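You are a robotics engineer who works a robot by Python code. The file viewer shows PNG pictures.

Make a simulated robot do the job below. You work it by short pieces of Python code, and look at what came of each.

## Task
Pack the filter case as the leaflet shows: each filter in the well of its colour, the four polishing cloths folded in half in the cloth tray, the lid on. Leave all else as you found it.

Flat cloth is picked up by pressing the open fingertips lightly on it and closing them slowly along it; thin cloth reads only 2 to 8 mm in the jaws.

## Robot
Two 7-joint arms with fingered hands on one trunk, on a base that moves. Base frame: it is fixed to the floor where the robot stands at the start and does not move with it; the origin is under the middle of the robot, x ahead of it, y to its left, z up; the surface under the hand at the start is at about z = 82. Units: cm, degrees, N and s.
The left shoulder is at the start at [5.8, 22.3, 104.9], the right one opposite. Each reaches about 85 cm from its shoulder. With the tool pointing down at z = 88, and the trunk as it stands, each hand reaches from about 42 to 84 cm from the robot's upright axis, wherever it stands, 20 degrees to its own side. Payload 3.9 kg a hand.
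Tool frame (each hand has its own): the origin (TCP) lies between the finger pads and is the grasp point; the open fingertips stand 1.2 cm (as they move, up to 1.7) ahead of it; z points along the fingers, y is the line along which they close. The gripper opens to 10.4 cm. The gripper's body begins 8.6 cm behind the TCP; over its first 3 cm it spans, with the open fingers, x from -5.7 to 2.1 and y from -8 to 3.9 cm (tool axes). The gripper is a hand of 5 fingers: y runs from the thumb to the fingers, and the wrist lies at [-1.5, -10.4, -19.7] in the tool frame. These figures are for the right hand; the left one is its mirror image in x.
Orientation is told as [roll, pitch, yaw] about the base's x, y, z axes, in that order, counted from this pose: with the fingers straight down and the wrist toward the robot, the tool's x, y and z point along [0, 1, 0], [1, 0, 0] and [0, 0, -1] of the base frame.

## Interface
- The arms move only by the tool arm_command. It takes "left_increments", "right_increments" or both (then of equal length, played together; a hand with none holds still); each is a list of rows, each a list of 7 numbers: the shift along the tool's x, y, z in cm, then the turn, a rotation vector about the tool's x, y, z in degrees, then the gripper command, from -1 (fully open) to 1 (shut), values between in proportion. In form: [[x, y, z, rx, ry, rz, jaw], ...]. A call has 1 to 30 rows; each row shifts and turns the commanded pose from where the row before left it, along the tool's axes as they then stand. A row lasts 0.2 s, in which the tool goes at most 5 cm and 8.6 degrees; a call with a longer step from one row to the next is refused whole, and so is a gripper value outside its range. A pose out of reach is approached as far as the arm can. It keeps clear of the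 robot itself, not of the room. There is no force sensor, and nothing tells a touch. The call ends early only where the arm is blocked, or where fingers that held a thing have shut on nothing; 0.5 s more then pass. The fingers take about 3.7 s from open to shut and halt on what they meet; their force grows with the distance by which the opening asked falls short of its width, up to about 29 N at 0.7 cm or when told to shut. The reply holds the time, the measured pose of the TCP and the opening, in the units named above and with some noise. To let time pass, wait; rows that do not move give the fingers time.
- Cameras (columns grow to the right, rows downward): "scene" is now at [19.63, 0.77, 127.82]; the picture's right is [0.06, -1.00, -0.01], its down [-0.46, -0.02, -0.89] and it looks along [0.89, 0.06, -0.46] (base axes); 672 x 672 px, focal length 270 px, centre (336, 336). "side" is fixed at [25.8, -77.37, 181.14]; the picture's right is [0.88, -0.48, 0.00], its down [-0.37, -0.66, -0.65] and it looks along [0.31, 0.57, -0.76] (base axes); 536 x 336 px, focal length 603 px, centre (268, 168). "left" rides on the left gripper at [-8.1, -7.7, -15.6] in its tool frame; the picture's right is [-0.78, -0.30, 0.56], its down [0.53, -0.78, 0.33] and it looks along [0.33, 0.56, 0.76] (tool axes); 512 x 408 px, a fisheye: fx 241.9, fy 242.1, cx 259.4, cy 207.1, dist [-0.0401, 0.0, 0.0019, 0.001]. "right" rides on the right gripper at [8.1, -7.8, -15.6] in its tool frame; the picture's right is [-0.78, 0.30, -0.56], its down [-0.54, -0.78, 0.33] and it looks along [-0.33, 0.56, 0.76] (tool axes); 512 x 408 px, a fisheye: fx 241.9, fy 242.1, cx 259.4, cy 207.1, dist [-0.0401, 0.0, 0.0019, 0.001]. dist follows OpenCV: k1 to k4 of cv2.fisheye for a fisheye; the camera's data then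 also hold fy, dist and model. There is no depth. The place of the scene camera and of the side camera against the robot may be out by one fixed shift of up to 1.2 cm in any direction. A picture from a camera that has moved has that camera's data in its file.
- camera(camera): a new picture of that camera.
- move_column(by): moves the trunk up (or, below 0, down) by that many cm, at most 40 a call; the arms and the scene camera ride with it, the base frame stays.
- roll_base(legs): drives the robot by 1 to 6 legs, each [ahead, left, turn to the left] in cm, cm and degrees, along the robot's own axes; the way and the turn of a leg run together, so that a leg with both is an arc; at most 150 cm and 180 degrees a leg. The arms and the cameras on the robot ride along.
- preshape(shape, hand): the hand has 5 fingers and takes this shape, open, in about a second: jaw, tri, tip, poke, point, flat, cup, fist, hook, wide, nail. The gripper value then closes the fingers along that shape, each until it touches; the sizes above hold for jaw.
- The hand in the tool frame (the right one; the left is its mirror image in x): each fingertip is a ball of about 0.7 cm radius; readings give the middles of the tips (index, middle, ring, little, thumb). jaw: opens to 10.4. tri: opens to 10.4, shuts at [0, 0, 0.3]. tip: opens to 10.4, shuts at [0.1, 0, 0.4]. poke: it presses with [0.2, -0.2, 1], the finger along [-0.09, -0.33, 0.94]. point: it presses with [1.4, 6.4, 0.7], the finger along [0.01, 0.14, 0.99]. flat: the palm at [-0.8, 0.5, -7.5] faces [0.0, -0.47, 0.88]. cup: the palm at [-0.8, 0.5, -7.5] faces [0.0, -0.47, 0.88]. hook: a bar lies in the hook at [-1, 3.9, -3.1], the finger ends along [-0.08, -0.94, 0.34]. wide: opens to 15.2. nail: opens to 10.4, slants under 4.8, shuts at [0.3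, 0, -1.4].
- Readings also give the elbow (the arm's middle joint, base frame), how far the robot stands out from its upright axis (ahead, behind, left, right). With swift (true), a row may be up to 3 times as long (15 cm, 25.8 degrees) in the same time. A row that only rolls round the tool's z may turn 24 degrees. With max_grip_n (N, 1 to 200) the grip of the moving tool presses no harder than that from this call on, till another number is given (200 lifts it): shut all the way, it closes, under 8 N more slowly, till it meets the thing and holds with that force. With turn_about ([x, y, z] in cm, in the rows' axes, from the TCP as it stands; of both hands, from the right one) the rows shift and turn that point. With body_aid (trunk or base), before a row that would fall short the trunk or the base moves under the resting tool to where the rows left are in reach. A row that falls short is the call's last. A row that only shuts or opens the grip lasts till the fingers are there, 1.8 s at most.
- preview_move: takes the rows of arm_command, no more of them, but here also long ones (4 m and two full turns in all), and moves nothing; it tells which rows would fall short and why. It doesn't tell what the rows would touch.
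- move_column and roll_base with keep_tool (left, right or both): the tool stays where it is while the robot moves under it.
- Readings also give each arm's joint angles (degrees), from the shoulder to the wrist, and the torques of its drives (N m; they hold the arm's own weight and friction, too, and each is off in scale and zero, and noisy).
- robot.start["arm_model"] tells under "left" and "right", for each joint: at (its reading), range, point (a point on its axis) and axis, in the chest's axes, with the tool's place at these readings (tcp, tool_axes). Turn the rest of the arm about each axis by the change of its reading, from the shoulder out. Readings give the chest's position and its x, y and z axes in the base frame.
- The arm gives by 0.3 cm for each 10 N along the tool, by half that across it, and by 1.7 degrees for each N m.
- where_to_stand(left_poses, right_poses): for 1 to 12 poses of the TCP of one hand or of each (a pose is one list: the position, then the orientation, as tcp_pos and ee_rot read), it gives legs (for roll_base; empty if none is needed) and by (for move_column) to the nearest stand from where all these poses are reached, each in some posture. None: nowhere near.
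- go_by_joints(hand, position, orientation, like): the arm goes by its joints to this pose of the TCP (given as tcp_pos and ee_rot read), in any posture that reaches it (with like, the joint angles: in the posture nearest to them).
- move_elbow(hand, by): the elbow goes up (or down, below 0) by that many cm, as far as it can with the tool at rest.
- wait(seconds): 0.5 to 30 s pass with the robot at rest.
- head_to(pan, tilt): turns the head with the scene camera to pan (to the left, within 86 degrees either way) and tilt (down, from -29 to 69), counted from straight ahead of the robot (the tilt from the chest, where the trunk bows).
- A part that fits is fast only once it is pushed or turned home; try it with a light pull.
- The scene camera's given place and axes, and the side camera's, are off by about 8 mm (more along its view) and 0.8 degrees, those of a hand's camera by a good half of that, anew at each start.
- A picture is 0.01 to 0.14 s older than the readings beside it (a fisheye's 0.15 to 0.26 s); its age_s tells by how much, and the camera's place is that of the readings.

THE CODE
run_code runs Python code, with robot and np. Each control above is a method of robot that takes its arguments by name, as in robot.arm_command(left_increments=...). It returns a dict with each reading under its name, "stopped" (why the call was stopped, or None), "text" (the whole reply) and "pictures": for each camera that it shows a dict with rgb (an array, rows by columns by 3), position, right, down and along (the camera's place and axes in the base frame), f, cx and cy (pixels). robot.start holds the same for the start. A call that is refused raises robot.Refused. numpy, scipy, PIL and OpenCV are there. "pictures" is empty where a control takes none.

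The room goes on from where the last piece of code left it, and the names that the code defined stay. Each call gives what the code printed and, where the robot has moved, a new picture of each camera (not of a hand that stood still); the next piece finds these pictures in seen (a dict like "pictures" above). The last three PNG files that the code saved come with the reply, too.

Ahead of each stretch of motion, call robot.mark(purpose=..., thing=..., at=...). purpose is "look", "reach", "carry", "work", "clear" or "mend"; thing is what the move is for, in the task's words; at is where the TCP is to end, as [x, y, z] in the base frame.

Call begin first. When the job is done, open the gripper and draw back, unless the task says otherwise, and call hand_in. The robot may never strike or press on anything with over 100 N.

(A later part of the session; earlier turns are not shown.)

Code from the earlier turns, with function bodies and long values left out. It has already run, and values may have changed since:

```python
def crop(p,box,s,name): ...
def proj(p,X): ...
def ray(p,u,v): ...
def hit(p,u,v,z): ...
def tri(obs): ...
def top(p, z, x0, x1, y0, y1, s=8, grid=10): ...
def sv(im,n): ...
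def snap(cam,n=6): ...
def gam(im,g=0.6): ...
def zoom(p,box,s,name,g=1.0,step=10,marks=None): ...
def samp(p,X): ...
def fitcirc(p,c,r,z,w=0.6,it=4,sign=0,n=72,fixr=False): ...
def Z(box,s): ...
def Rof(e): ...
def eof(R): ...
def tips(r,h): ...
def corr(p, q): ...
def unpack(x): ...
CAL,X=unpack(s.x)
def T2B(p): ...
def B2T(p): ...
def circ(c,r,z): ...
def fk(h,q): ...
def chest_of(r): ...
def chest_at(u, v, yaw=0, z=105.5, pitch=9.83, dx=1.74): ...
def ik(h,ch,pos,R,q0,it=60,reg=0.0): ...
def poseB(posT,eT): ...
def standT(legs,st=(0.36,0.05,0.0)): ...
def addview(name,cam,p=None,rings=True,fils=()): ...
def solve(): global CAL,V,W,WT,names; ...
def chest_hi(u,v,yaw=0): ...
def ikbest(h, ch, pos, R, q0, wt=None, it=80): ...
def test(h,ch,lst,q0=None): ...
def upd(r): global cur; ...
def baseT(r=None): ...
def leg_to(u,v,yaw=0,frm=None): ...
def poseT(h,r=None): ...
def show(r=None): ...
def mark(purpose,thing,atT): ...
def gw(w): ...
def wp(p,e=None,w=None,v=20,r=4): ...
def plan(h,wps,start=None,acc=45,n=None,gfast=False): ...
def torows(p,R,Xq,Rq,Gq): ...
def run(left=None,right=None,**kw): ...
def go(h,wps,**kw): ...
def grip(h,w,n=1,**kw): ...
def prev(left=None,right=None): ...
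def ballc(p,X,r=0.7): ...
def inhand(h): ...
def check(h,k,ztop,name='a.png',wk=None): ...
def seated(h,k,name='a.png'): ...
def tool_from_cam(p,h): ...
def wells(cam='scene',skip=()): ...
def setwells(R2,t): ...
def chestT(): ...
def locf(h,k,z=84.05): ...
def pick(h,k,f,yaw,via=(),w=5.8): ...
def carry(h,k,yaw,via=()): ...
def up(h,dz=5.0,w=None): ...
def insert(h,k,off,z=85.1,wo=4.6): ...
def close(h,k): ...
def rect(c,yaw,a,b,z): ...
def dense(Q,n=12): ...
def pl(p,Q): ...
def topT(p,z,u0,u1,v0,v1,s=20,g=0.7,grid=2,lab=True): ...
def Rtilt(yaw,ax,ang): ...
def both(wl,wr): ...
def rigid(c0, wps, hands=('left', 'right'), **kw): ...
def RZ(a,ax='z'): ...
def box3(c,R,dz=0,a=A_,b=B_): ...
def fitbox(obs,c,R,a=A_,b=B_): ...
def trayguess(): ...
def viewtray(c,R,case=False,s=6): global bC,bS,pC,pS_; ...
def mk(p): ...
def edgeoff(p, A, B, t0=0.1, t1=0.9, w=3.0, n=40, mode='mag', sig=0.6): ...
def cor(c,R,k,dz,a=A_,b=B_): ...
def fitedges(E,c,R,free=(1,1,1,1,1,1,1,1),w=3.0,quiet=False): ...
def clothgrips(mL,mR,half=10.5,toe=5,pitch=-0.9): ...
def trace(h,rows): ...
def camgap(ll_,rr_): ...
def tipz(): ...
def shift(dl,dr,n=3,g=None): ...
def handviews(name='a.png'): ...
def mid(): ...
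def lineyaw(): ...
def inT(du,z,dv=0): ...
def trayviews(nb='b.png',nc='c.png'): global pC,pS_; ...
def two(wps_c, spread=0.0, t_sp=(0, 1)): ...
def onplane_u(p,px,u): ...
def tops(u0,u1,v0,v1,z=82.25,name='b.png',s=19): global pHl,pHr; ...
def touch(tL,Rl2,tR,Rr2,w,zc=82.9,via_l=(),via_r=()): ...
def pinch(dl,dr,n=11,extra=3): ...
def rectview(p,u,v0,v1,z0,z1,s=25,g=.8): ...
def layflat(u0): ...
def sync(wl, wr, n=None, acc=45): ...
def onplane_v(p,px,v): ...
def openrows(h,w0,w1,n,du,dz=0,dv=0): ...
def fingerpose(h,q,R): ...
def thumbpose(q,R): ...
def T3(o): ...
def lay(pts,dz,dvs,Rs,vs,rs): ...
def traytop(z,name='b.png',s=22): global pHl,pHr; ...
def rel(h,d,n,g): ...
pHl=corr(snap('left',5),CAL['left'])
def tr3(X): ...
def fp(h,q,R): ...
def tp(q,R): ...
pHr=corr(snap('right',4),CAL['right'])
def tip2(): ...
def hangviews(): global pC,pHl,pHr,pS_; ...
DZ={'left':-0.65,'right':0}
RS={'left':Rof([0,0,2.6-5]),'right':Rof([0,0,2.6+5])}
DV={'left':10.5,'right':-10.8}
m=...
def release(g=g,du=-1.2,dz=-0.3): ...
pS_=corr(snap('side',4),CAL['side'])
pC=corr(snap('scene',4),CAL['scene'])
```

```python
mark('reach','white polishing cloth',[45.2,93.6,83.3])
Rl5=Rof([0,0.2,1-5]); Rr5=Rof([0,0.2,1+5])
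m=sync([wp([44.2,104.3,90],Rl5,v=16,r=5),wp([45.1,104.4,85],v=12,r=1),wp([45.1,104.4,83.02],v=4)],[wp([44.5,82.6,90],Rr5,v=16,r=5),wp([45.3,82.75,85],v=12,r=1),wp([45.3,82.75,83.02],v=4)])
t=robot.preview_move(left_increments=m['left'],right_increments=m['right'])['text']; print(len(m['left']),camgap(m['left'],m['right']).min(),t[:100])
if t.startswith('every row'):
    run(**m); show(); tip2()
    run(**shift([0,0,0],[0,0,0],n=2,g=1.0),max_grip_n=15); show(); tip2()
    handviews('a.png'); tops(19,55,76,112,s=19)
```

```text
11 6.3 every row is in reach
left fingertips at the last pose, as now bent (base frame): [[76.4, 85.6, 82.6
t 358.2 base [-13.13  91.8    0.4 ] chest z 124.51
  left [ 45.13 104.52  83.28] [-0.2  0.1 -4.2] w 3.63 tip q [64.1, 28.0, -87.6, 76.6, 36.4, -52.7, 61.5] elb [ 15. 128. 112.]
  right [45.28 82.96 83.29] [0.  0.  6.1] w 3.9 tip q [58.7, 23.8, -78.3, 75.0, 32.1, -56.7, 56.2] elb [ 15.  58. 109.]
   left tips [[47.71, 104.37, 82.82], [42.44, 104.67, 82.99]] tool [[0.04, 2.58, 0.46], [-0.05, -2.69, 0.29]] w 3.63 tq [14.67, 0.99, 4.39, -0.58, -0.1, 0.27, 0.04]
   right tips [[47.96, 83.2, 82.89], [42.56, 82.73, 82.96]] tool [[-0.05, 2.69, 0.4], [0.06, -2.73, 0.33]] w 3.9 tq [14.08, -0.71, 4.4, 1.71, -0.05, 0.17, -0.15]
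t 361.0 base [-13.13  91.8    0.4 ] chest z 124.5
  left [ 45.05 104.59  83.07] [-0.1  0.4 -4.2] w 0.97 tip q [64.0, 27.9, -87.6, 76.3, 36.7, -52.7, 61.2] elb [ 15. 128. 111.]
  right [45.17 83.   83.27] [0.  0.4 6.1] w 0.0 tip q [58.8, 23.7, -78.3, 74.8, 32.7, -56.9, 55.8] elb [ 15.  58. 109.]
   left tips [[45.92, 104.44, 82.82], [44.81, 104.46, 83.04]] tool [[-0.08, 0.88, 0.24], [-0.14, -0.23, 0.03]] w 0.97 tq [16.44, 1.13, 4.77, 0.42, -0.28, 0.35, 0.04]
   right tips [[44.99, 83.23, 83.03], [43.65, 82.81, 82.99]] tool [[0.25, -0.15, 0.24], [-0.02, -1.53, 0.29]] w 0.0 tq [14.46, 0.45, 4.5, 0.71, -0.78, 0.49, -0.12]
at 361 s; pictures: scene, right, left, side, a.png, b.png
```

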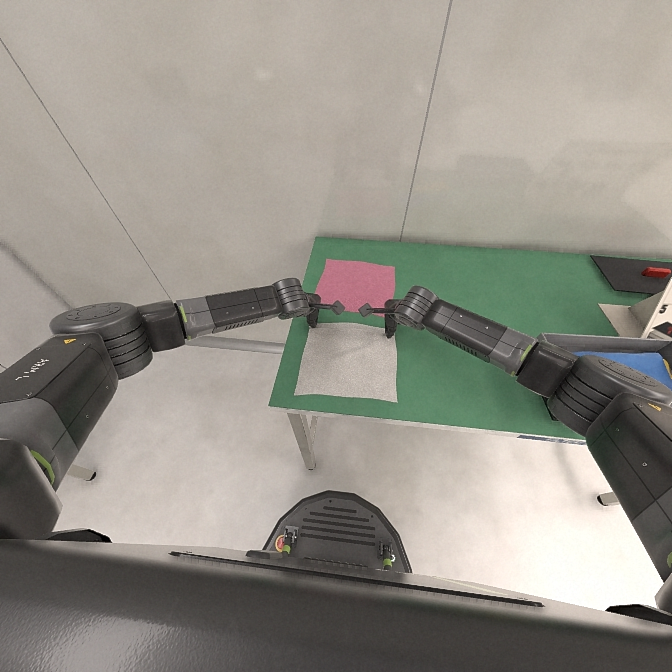

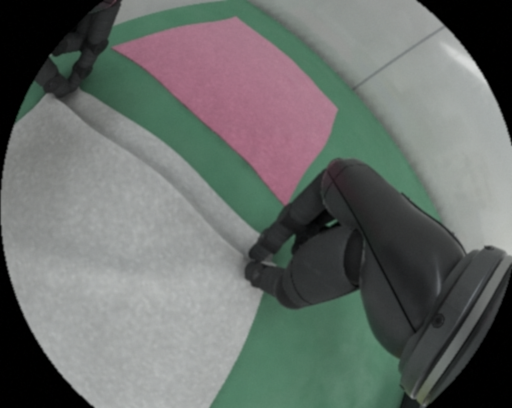

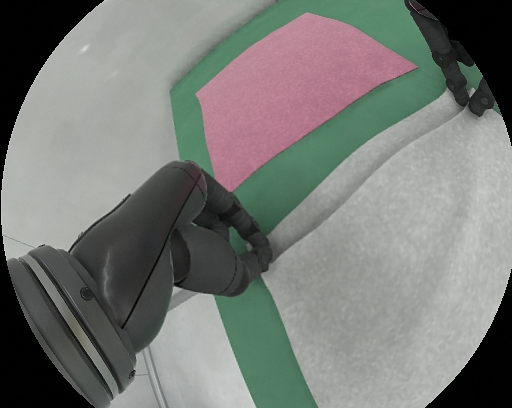

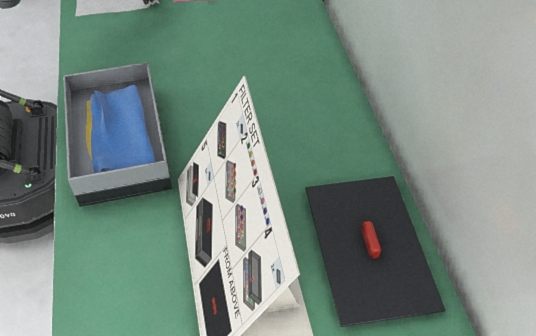

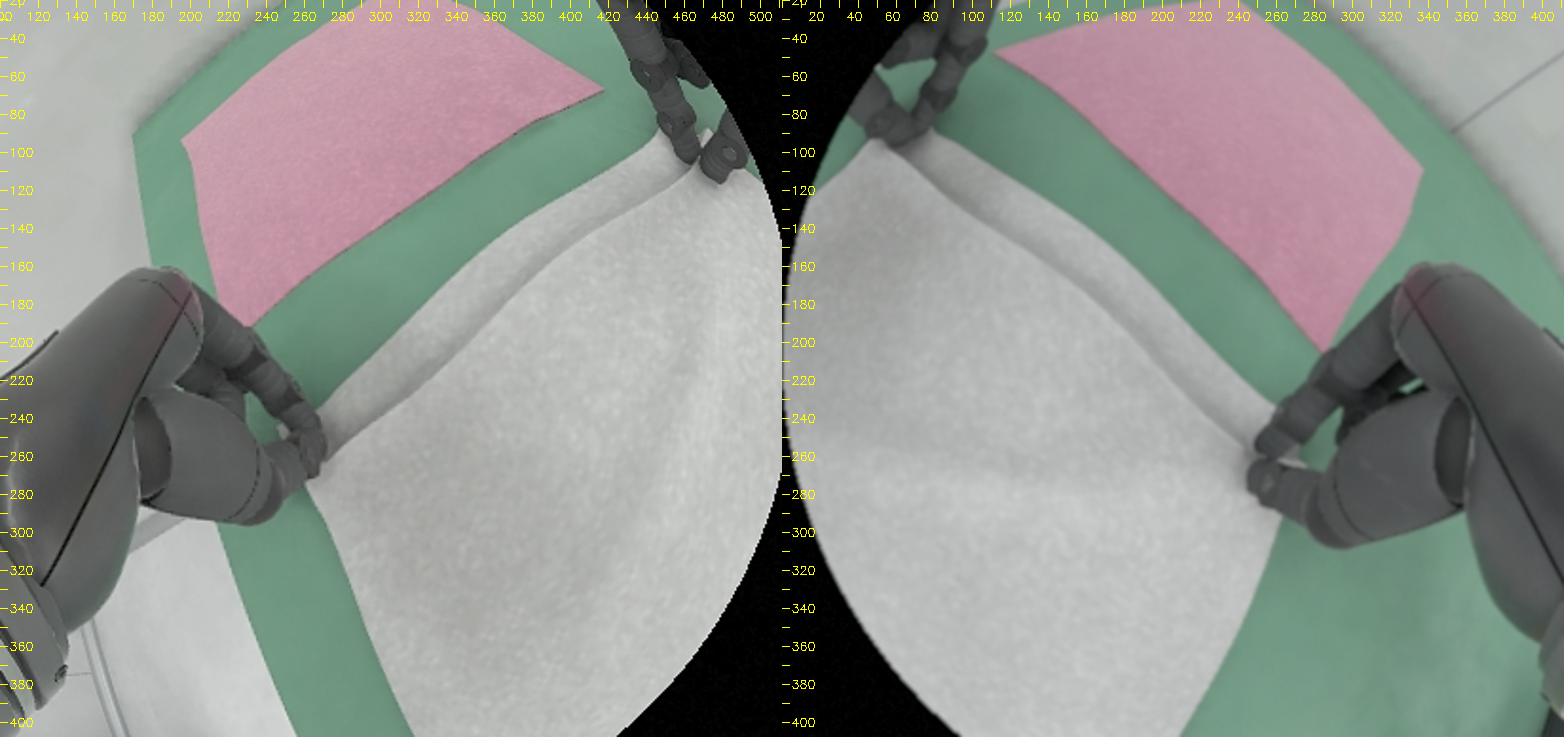

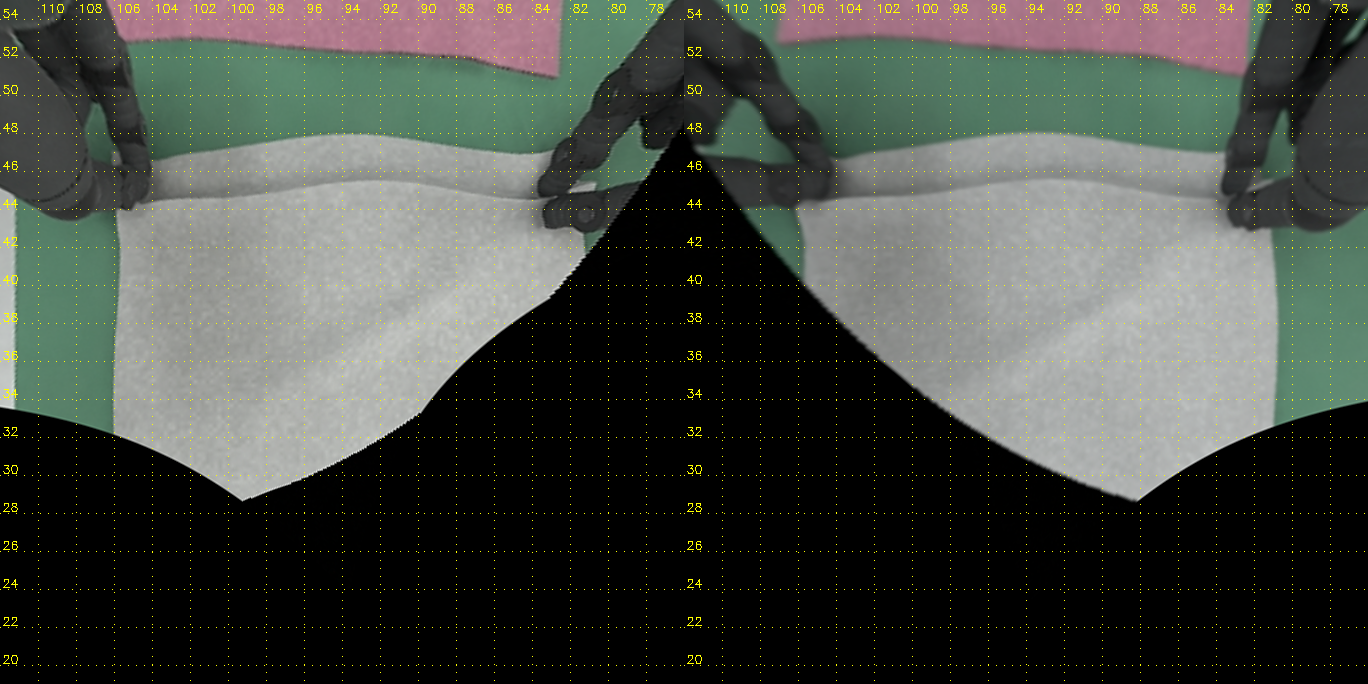

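```python
mark('carry','white polishing cloth',[44.5,93.7,88])
a=shift([0,0,0.8],[0,0,0.8],n=2,g=1.0); b=shift([-0.5,0.1,3.2],[-0.5,-0.1,3.2],n=3,g=1.0)
run(left=a['left']+b['left'],right=a['right']+b['right']); show(); tip2()
handviews('a.png')
```

```text
STOPPED stopped in row 5 (left hand): the held thing left the tool; the commanded pose is now the measured one
time_s: 362.7
left_tcp_pos: [73.56, 86.93, 87.01]
left_ee_rot: [-0.1, 0.4, -21.3]
left_width: 0.0
left_shape: tip
left_fingertips: [[-0.15, 0.57, 0.57], [0.85, -0.38, -4.65], [2.49, -0.67, -5.66], [3.58, -0.83, -6.2], [-0.07, -0.43, 0.3]]
left_joint angles: [66.7, 30.7, -85.8, 82.9, 38.8, -57.8, 60.8]
left_joint torques: [17.03, 0.89, 6.24, -0.2, -0.39, 0.66, 0.03]
left_elbow: [52.4, 119.3, 113.0]
right_tcp_pos: [67.32, 65.89, 87.06]
right_ee_rot: [-0.1, 0.1, -11.2]
right_width: 0.0
right_shape: tip
right_fingertips: [[0.25, -0.15, 0.24], [-0.82, -0.16, -5.87], [-2.53, -0.46, -6.59], [-3.74, -
t 362.7 base [-13.13  91.8    0.4 ] chest z 124.54
  left [ 44.57 104.79  87.01] [-0.1  0.4 -4.1] w 0.0 tip q [66.7, 30.7, -85.8, 82.9, 38.8, -57.8, 60.8] elb [ 15. 129. 113.]
  right [44.83 82.85 87.06] [-0.1  0.1  6. ] w 0.0 tip q [61.7, 26.2, -77.9, 81.1, 34.7, -61.7, 56.6] elb [ 15.  57. 110.]
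   left tips [[45.12, 104.6, 86.44], [44.13, 104.75, 86.71]] tool [[-0.15, 0.57, 0.57], [-0.07, -0.43, 0.3]] w 0.0 tq [17.03, 0.89, 6.24, -0.2, -0.39, 0.66, 0.03]
   right tips [[44.65, 83.08, 86.82], [43.42, 82.7, 86.78]] tool [[0.25, -0.15, 0.24], [0.0, -1.41, 0.28]] w 0.0 tq [16.08, 0.13, 5.79, 2.88, -0.35, 0.34, -0.02]
at 363 s; pictures: scene, right, left, side, a.png
```

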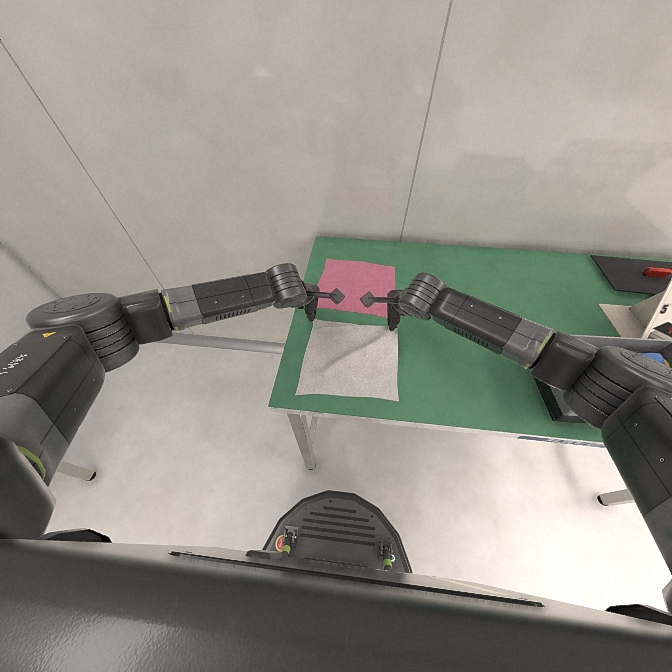

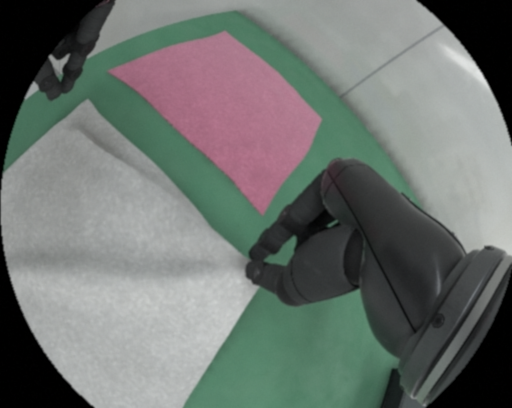

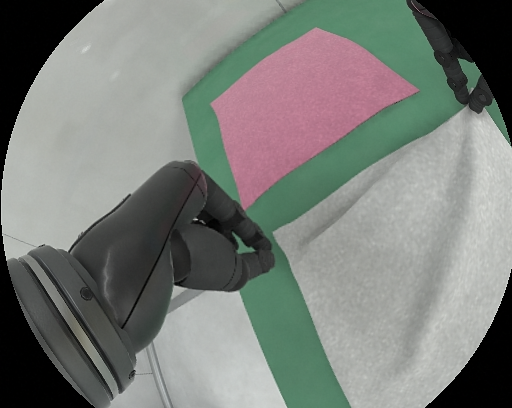

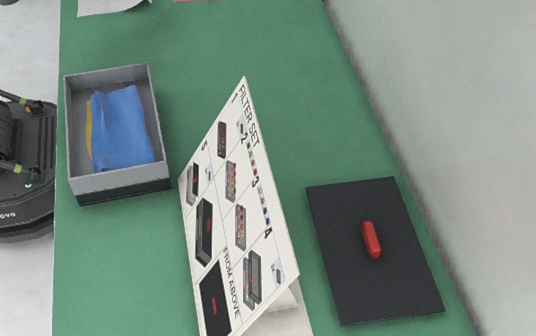

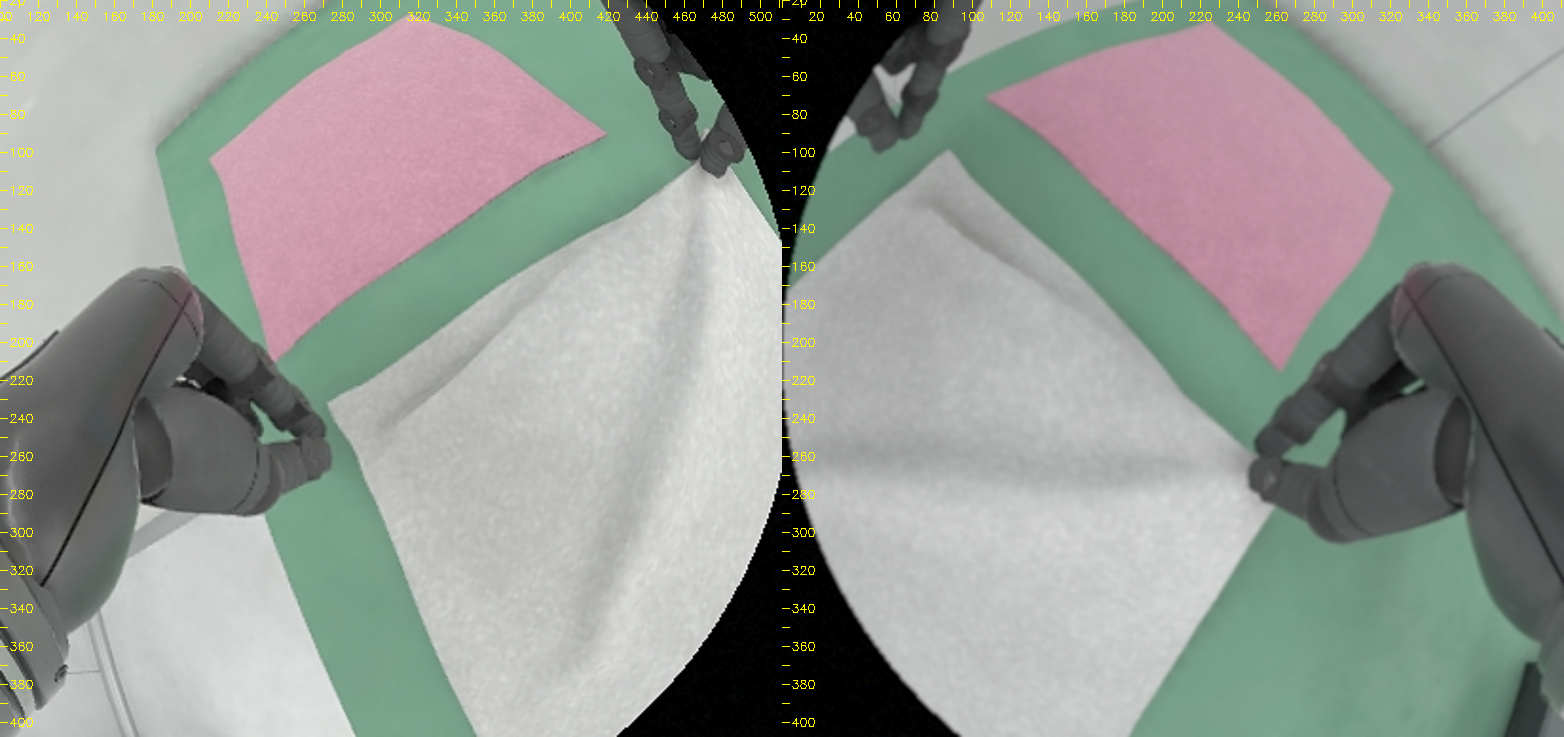

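```python
tops(30,56,76,112,s=20); T3([(pHl,272,232),(pHr,87,99)])
print(B2T(hit(pHl,272,232,82.25)) if False else '')
```

```text
[ 48.26 105.03  82.16] tray [17.92 73.67 82.16] [[0.2, 0.3], [0.2, -0.2]]
at 363 s; pictures: b.png
```

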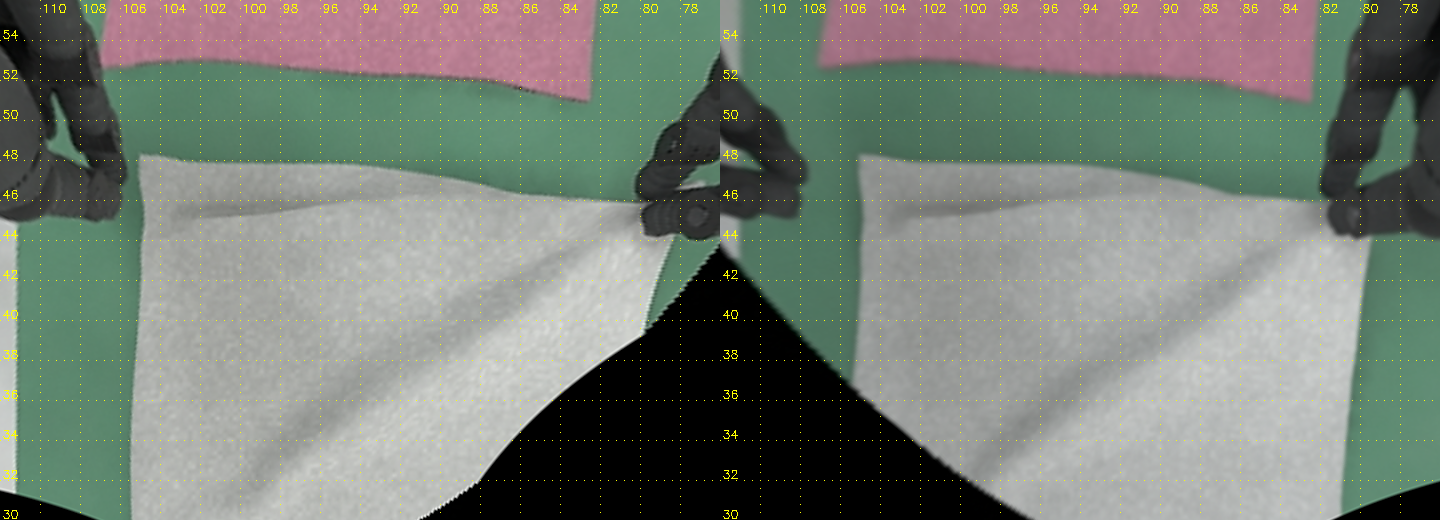

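```python
mark('mend','white polishing cloth',[44.85,103.4,83.3])
Rl5=Rof([0,0.5,-5])
L=plan('left',[wp([44.85,103.4,85.0],Rl5,w=4.4,v=2.5,r=0.5),wp([44.85,103.4,82.88],v=4)])
print(len(L),camgap(L,[[0]*7]).min())
run(left=L); show(); tip2()
p,R=poseT('left'); run(left=[[0,0,0,0,0,0,1.0]]*2,max_grip_n=15); show(); tip2()
handviews('a.png'); tops(30,56,76,112,s=20)
```

```text
8 5.8
t 365.1 base [-13.13  91.8    0.4 ] chest z 124.54
  left [ 44.95 103.38  83.26] [-0.2  0.1 -5.2] w 4.29 tip q [63.2, 26.8, -86.2, 76.6, 35.6, -53.4, 60.6] elb [ 15. 127. 111.]
  right [44.75 82.86 87.04] [-0.1  0.2  6. ] w 0.0 tip q [61.7, 26.1, -78.0, 80.9, 34.8, -61.6, 56.6] elb [ 15.  57. 110.]
   left tips [[47.73, 103.13, 82.86], [41.92, 103.65, 82.97]] tool [[0.01, 2.79, 0.4], [0.0, -3.04, 0.3]] w 4.29 tq [12.98, 0.17, 3.78, 0.05, 0.13, 0.25, 0.11]
   right tips [[44.57, 83.09, 86.8], [43.35, 82.71, 86.76]] tool [[0.25, -0.15, 0.24], [0.0, -1.41, 0.28]] w 0.0 tq [16.47, -0.84, 6.12, 2.16, -0.39, 0.52, -0.12]
t 367.6 base [-13.12  91.8    0.4 ] chest z 124.53
  left [ 44.96 103.32  83.05] [-0.2  0.4 -5.2] w 1.78 tip q [63.1, 26.7, -86.3, 76.4, 35.8, -53.4, 60.5] elb [ 15. 127. 111.]
  right [44.84 82.83 87.05] [-0.1  0.2  6. ] w 0.0 tip q [61.8, 26.1, -77.9, 81.0, 34.8, -61.7, 56.6] elb [ 15.  57. 110.]
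   left tips [[46.2, 103.16, 82.83], [44.89, 103.23, 83.17]] tool [[-0.05, 1.25, 0.21], [-0.1, -0.06, -0.12]] w 1.78 tq [14.98, 1.41, 4.48, 1.19, 0.18, 0.15, 0.04]
   right tips [[44.67, 83.07, 86.81], [43.44, 82.69, 86.77]] tool [[0.25, -0.15, 0.24], [0.0, -1.41, 0.28]] w 0.0 tq [15.94, -0.52, 5.96, 2.28, -0.42, 0.47, -0.05]
at 368 s; pictures: scene, left, side, a.png, b.png
```

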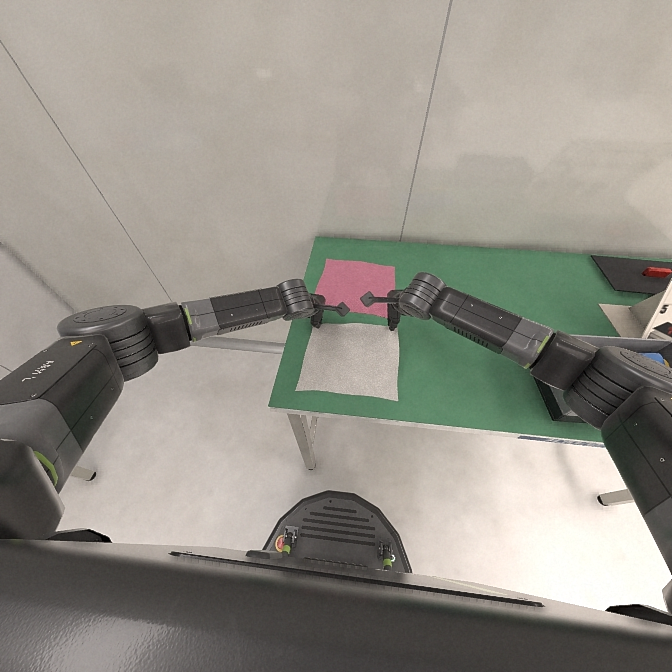

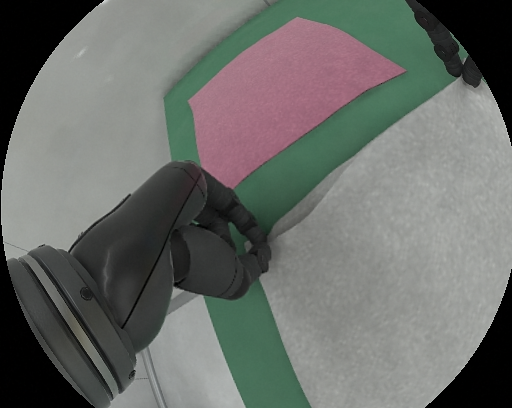

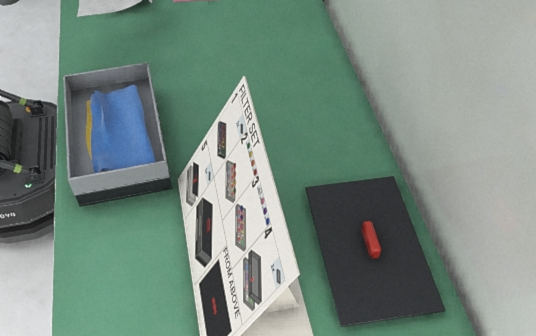

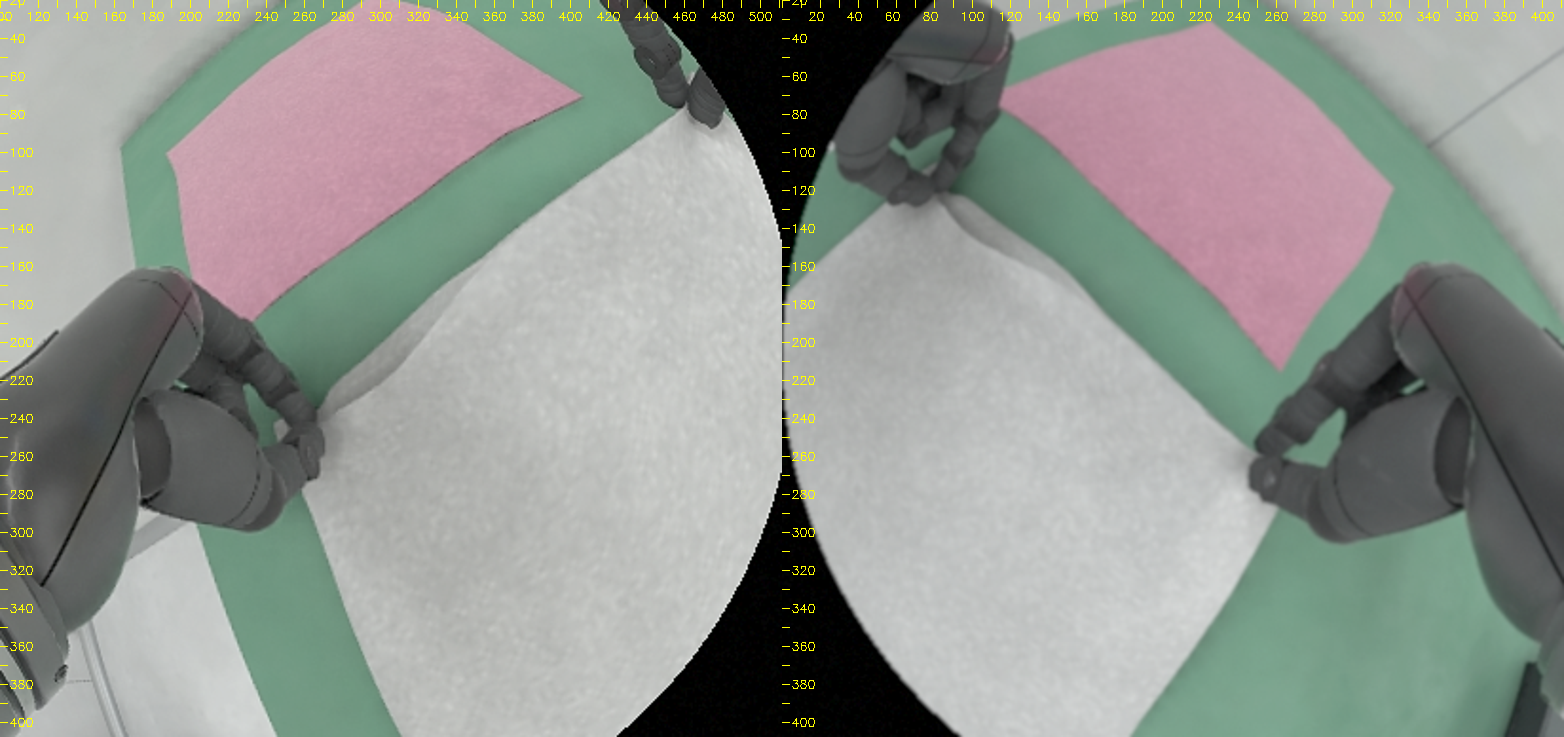

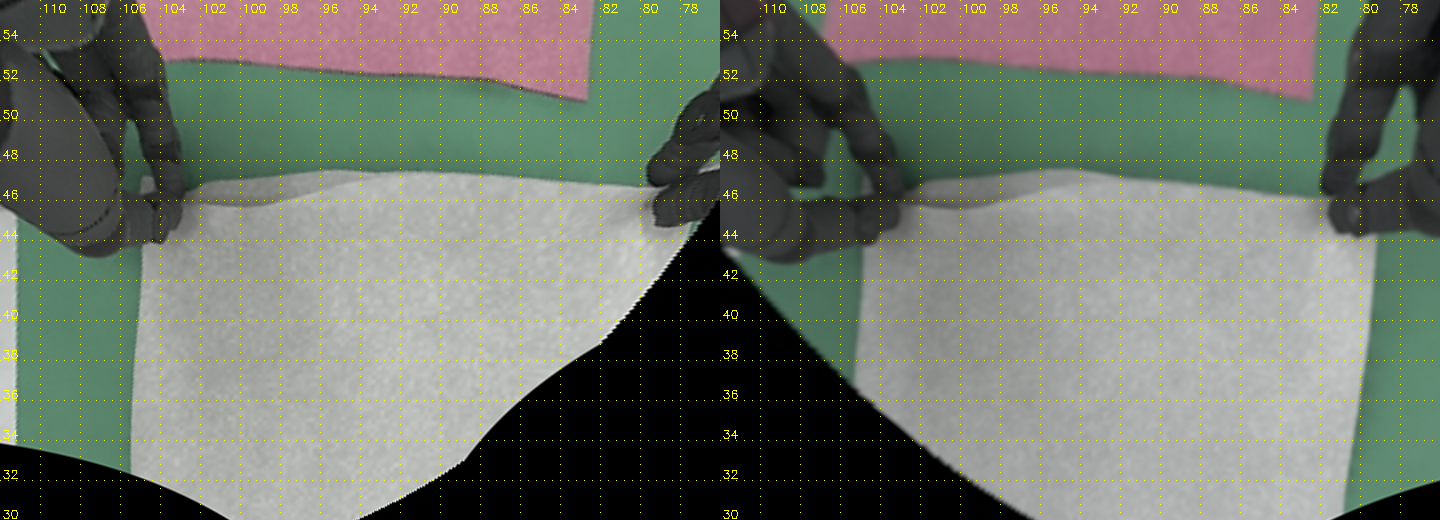

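```python
mark('carry','white polishing cloth',[44.5,93.5,88])
a=shift([0,0,0.8],[0,0,0.1],n=2,g=1.0); b=shift([-0.6,0.8,4.3],[0,0,0.8],n=3,g=1.0)
run(left=a['left']+b['left'],right=a['right']+b['right']); show(); tip2()
handviews('a.png')
```

```text
STOPPED stopped in row 5 (left hand): the held thing left the tool; the commanded pose is now the measured one
time_s: 369.1
left_tcp_pos: [73.05, 86.49, 87.99]
left_ee_rot: [-0.1, 0.5, -22.3]
left_width: 0.0
left_shape: tip
left_fingertips: [[-0.13, 0.83, 0.48], [0.86, -0.3, -4.67], [2.57, -0.66, -5.56], [3.62, -0.83, -6.11], [0.09, -0.45, 0.25]]
left_joint angles: [67.3, 30.9, -85.4, 84.4, 39.6, -59.0, 60.1]
left_joint torques: [17.24, 0.46, 5.99, 0.46, -0.37, 0.63, 0.07]
left_elbow: [52.5, 119.4, 113.4]
right_tcp_pos: [67.3, 65.93, 87.98]
right_ee_rot: [-0.1, 0.2, -11.2]
right_width: 0.0
right_shape: tip
right_fingertips: [[0.25, -0.15, 0.24], [-0.82, -0.16, -5.87], [-2.53, -0.46, -6.59], [-3.74, -0
t 369.1 base [-13.13  91.8    0.4 ] chest z 124.54
  left [ 44.21 104.22  87.99] [-0.1  0.5 -5.1] w 0.0 tip q [67.3, 30.9, -85.4, 84.4, 39.6, -59.0, 60.1] elb [ 15. 130. 113.]
  right [44.79 82.88 87.98] [-0.1  0.2  6. ] w 0.0 tip q [62.4, 26.5, -77.5, 82.0, 35.4, -62.8, 56.4] elb [ 15.  57. 111.]
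   left tips [[45.02, 104.02, 87.5], [43.77, 104.35, 87.74]] tool [[-0.13, 0.83, 0.48], [0.09, -0.45, 0.25]] w 0.0 tq [17.24, 0.46, 5.99, 0.46, -0.37, 0.63, 0.07]
   right tips [[44.62, 83.11, 87.74], [43.39, 82.73, 87.7]] tool [[0.25, -0.15, 0.24], [0.0, -1.41, 0.28]] w 0.0 tq [16.69, 0.01, 6.1, 2.38, -0.39, 0.4, -0.09]
at 369 s; pictures: scene, right, left, side, a.png
```

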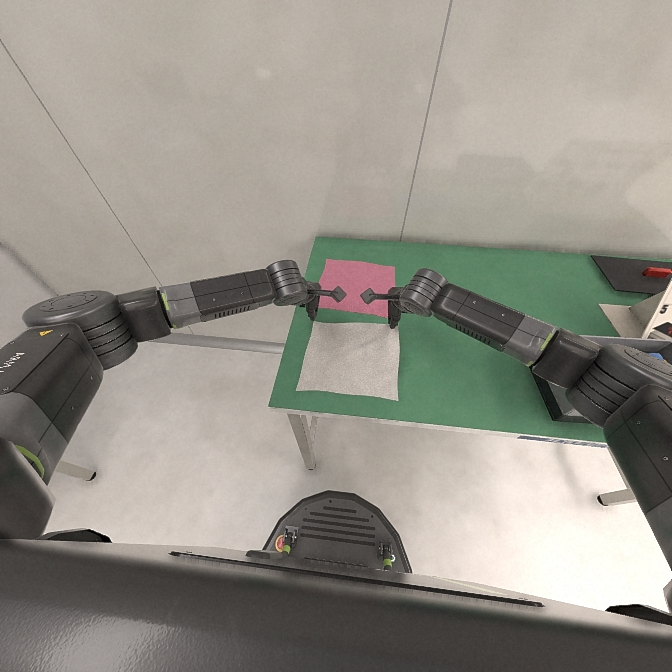

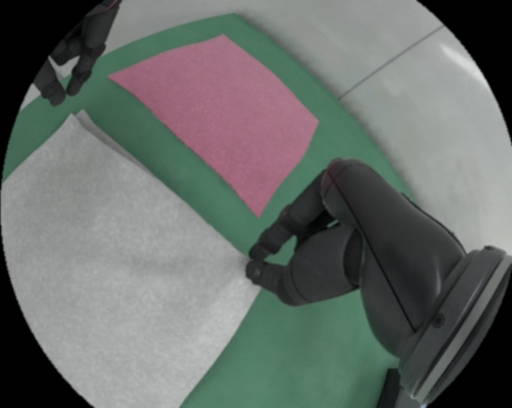

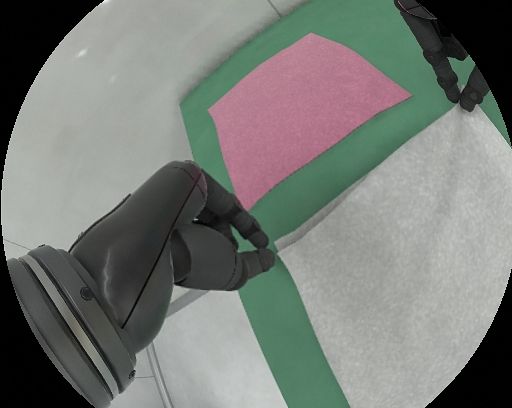

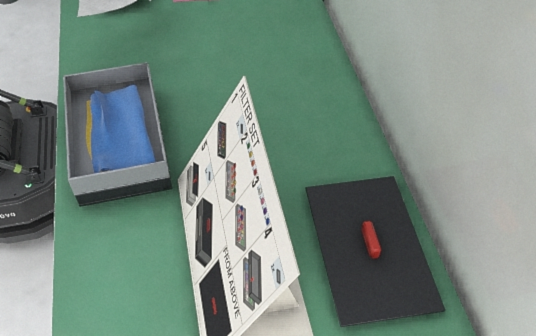

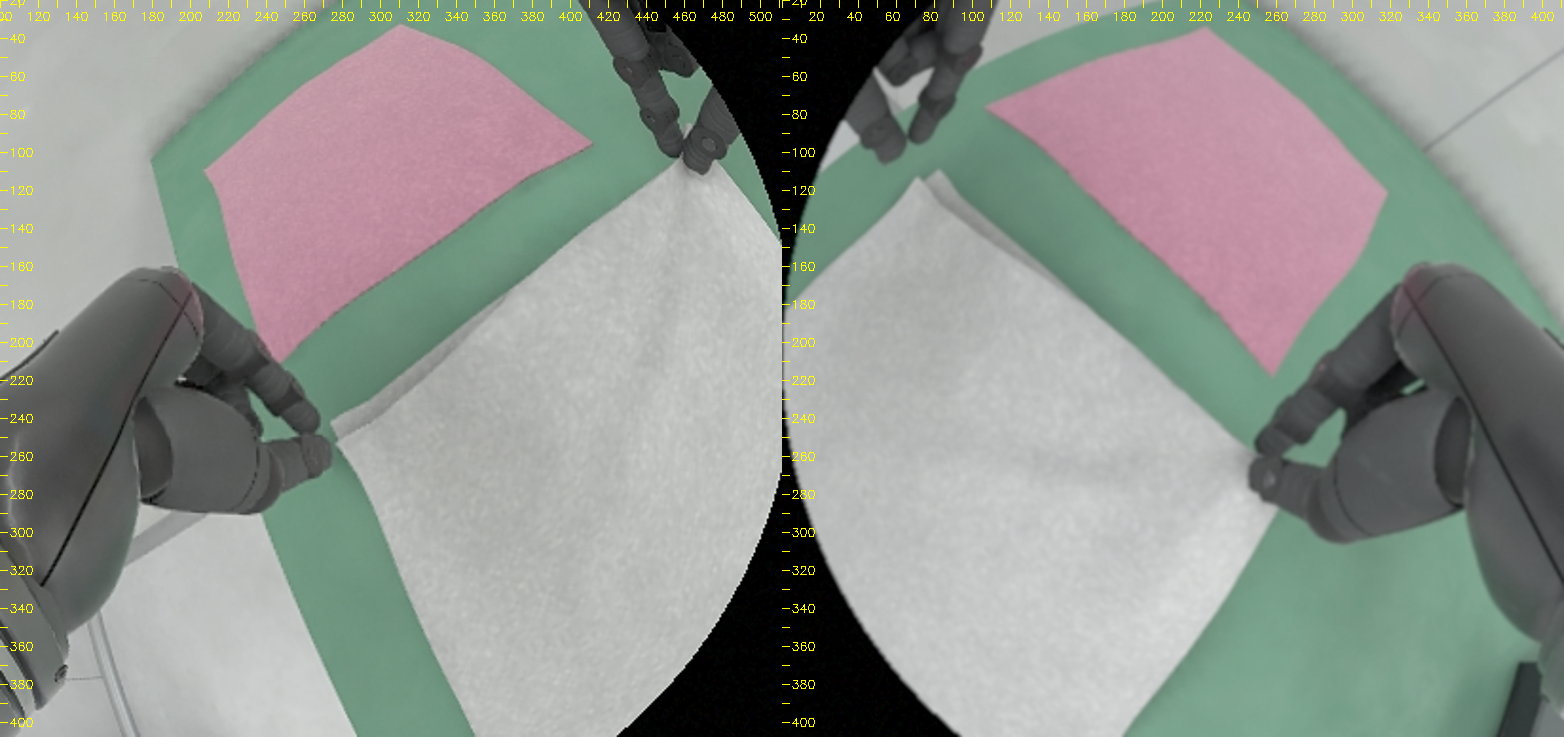

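```python
tops(36,54,94,112,s=38); zoom(pHl,(255,215,335,295),9,'a.png',1.3); zoom(pHr,(50,90,130,170),9,'c.png',1.3)
T3([(pHl,276,253.5),(pHr,72,113)]); T3([(pHl,274,243),(pHr,83,109.5)])
```

```text
[ 46.39 105.61  81.91] tray [16.08 74.34 81.91] [[-0.4, -0.6], [-0.5, 0.6]]
[ 48.   105.63  81.03] tray [17.69 74.29 81.03] [[-0.5, -0.8], [-0.6, 0.7]]
at 369 s; pictures: b.png, a.png, c.png
```

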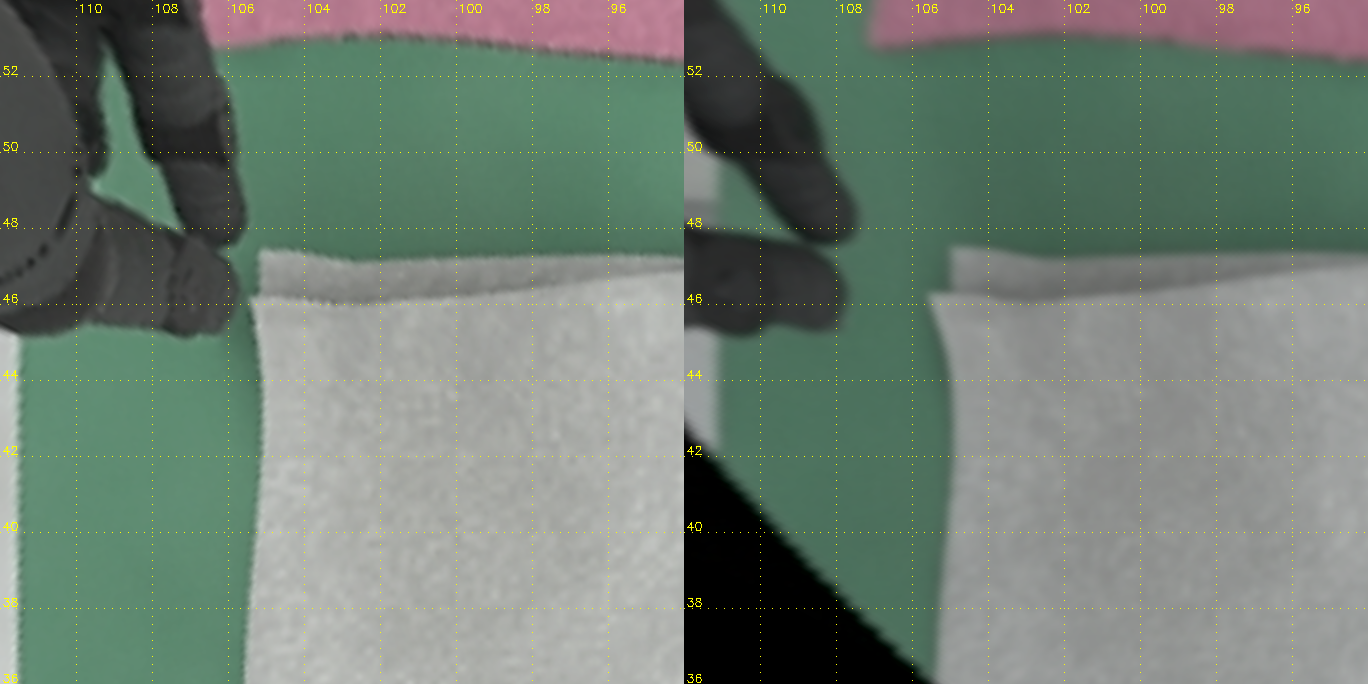

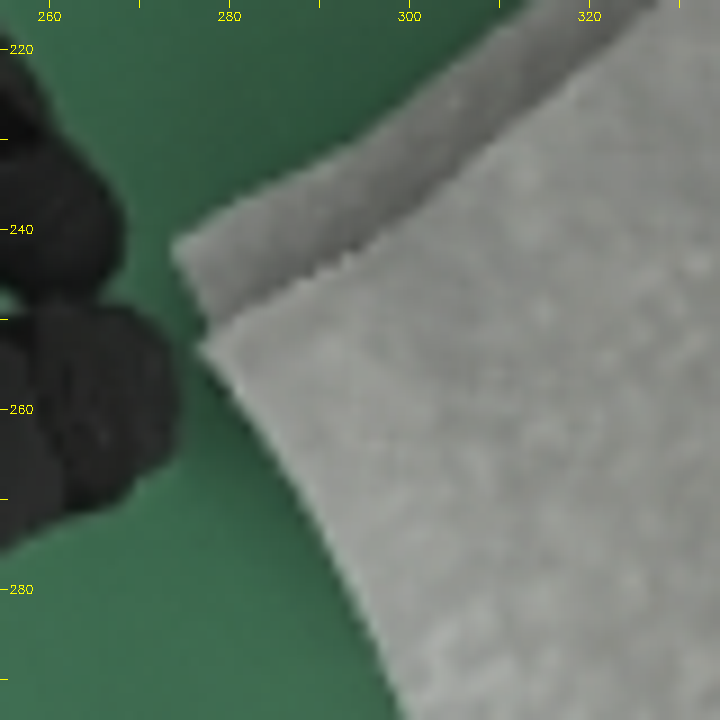

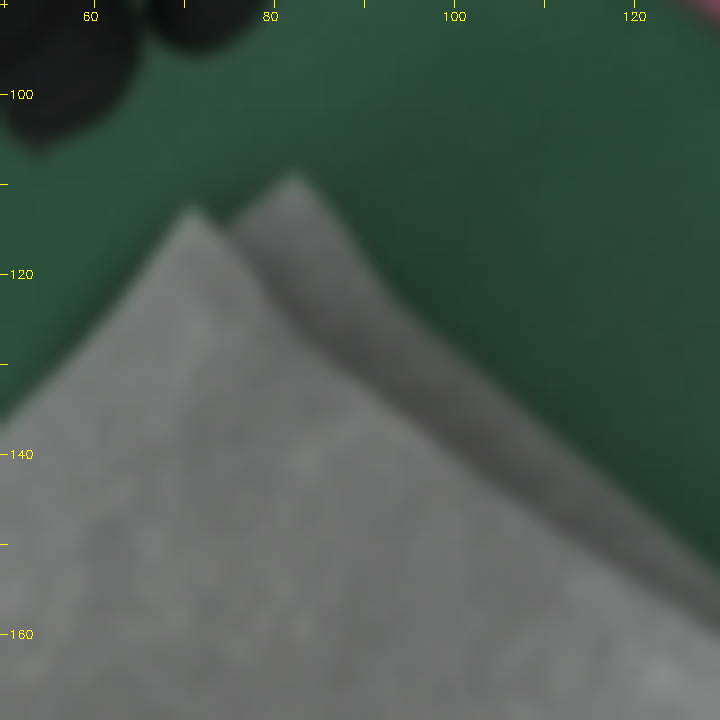

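```python
mark('mend','white polishing cloth',[43,103.4,83.3])
Rl5=Rof([0,0.3,-5])
L=plan('left',[wp([44.5,103.45,85.0],Rl5,w=4.2,v=2.5,r=0.5),wp([44.5,103.45,83.1],v=4)])
run(left=L); show(); tip2()
p,R=poseT('left'); d=R.T@np.array([-1.9,0.15,0])/8
run(left=[[*map(float,d),0,0,0,1.0]]*8+[[0,0,0,0,0,0,1.0]],max_grip_n=15); show(); tip2()
handviews('a.png'); zoom(corr(snap('left',4),CAL['left']),(225,205,325,295),9,'b.png',1.0); zoom(corr(snap('right',4),CAL['right']),(20,80,130,170),9,'c.png',1.0)
```

```text
t 371.4 base [-13.13  91.8    0.4 ] chest z 124.55
  left [ 44.5  103.42  83.21] [ 0.   0.3 -5.2] w 4.29 tip q [62.8, 27.4, -86.0, 77.9, 35.1, -54.3, 61.0] elb [ 15. 128. 111.]
  right [44.8  82.87 87.97] [-0.1  0.2  6. ] w 0.0 tip q [62.4, 26.5, -77.5, 82.0, 35.4, -62.8, 56.4] elb [ 15.  57. 111.]
   left tips [[47.35, 103.15, 82.87], [41.57, 103.57, 82.9]] tool [[-0.01, 2.87, 0.32], [-0.12, -2.93, 0.33]] w 4.29 tq [16.13, 1.16, 4.97, 0.72, -0.06, 0.51, 0.08]
   right tips [[44.62, 83.11, 87.73], [43.39, 82.72, 87.69]] tool [[0.25, -0.15, 0.24], [0.0, -1.41, 0.28]] w 0.0 tq [16.17, -0.68, 6.1, 2.27, -0.43, 0.48, -0.09]
t 373.7 base [-13.13  91.8    0.4 ] chest z 124.55
  left [ 42.62 103.49  83.32] [-0.1  0.2 -5.2] w 0.0 tip q [61.7, 29.6, -85.8, 83.1, 32.9, -56.3, 63.5] elb [ 14. 129. 111.]
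  right [44.78 82.86 87.98] [-0.1  0.2  6. ] w 0.0 tip q [62.4, 26.4, -77.5, 81.9, 35.4, -62.8, 56.3] elb [ 15.  57. 111.]
   left tips [[43.28, 103.38, 82.76], [41.75, 103.58, 82.9]] tool [[-0.05, 0.67, 0.56], [0.01, -0.88, 0.42]] w 0.0 tq [14.18, 1.23, 4.62, 0.5, -0.24, 0.27, -0.02]
   right tips [[44.61, 83.09, 87.74], [43.38, 82.71, 87.7]] tool [[0.25, -0.15, 0.24], [0.0, -1.41, 0.28]] w 0.0 tq [16.22, -0.81, 6.17, 2.21, -0.43, 0.43, -0.07]
at 374 s; pictures: scene, left, side, a.png, b.png, c.png
```

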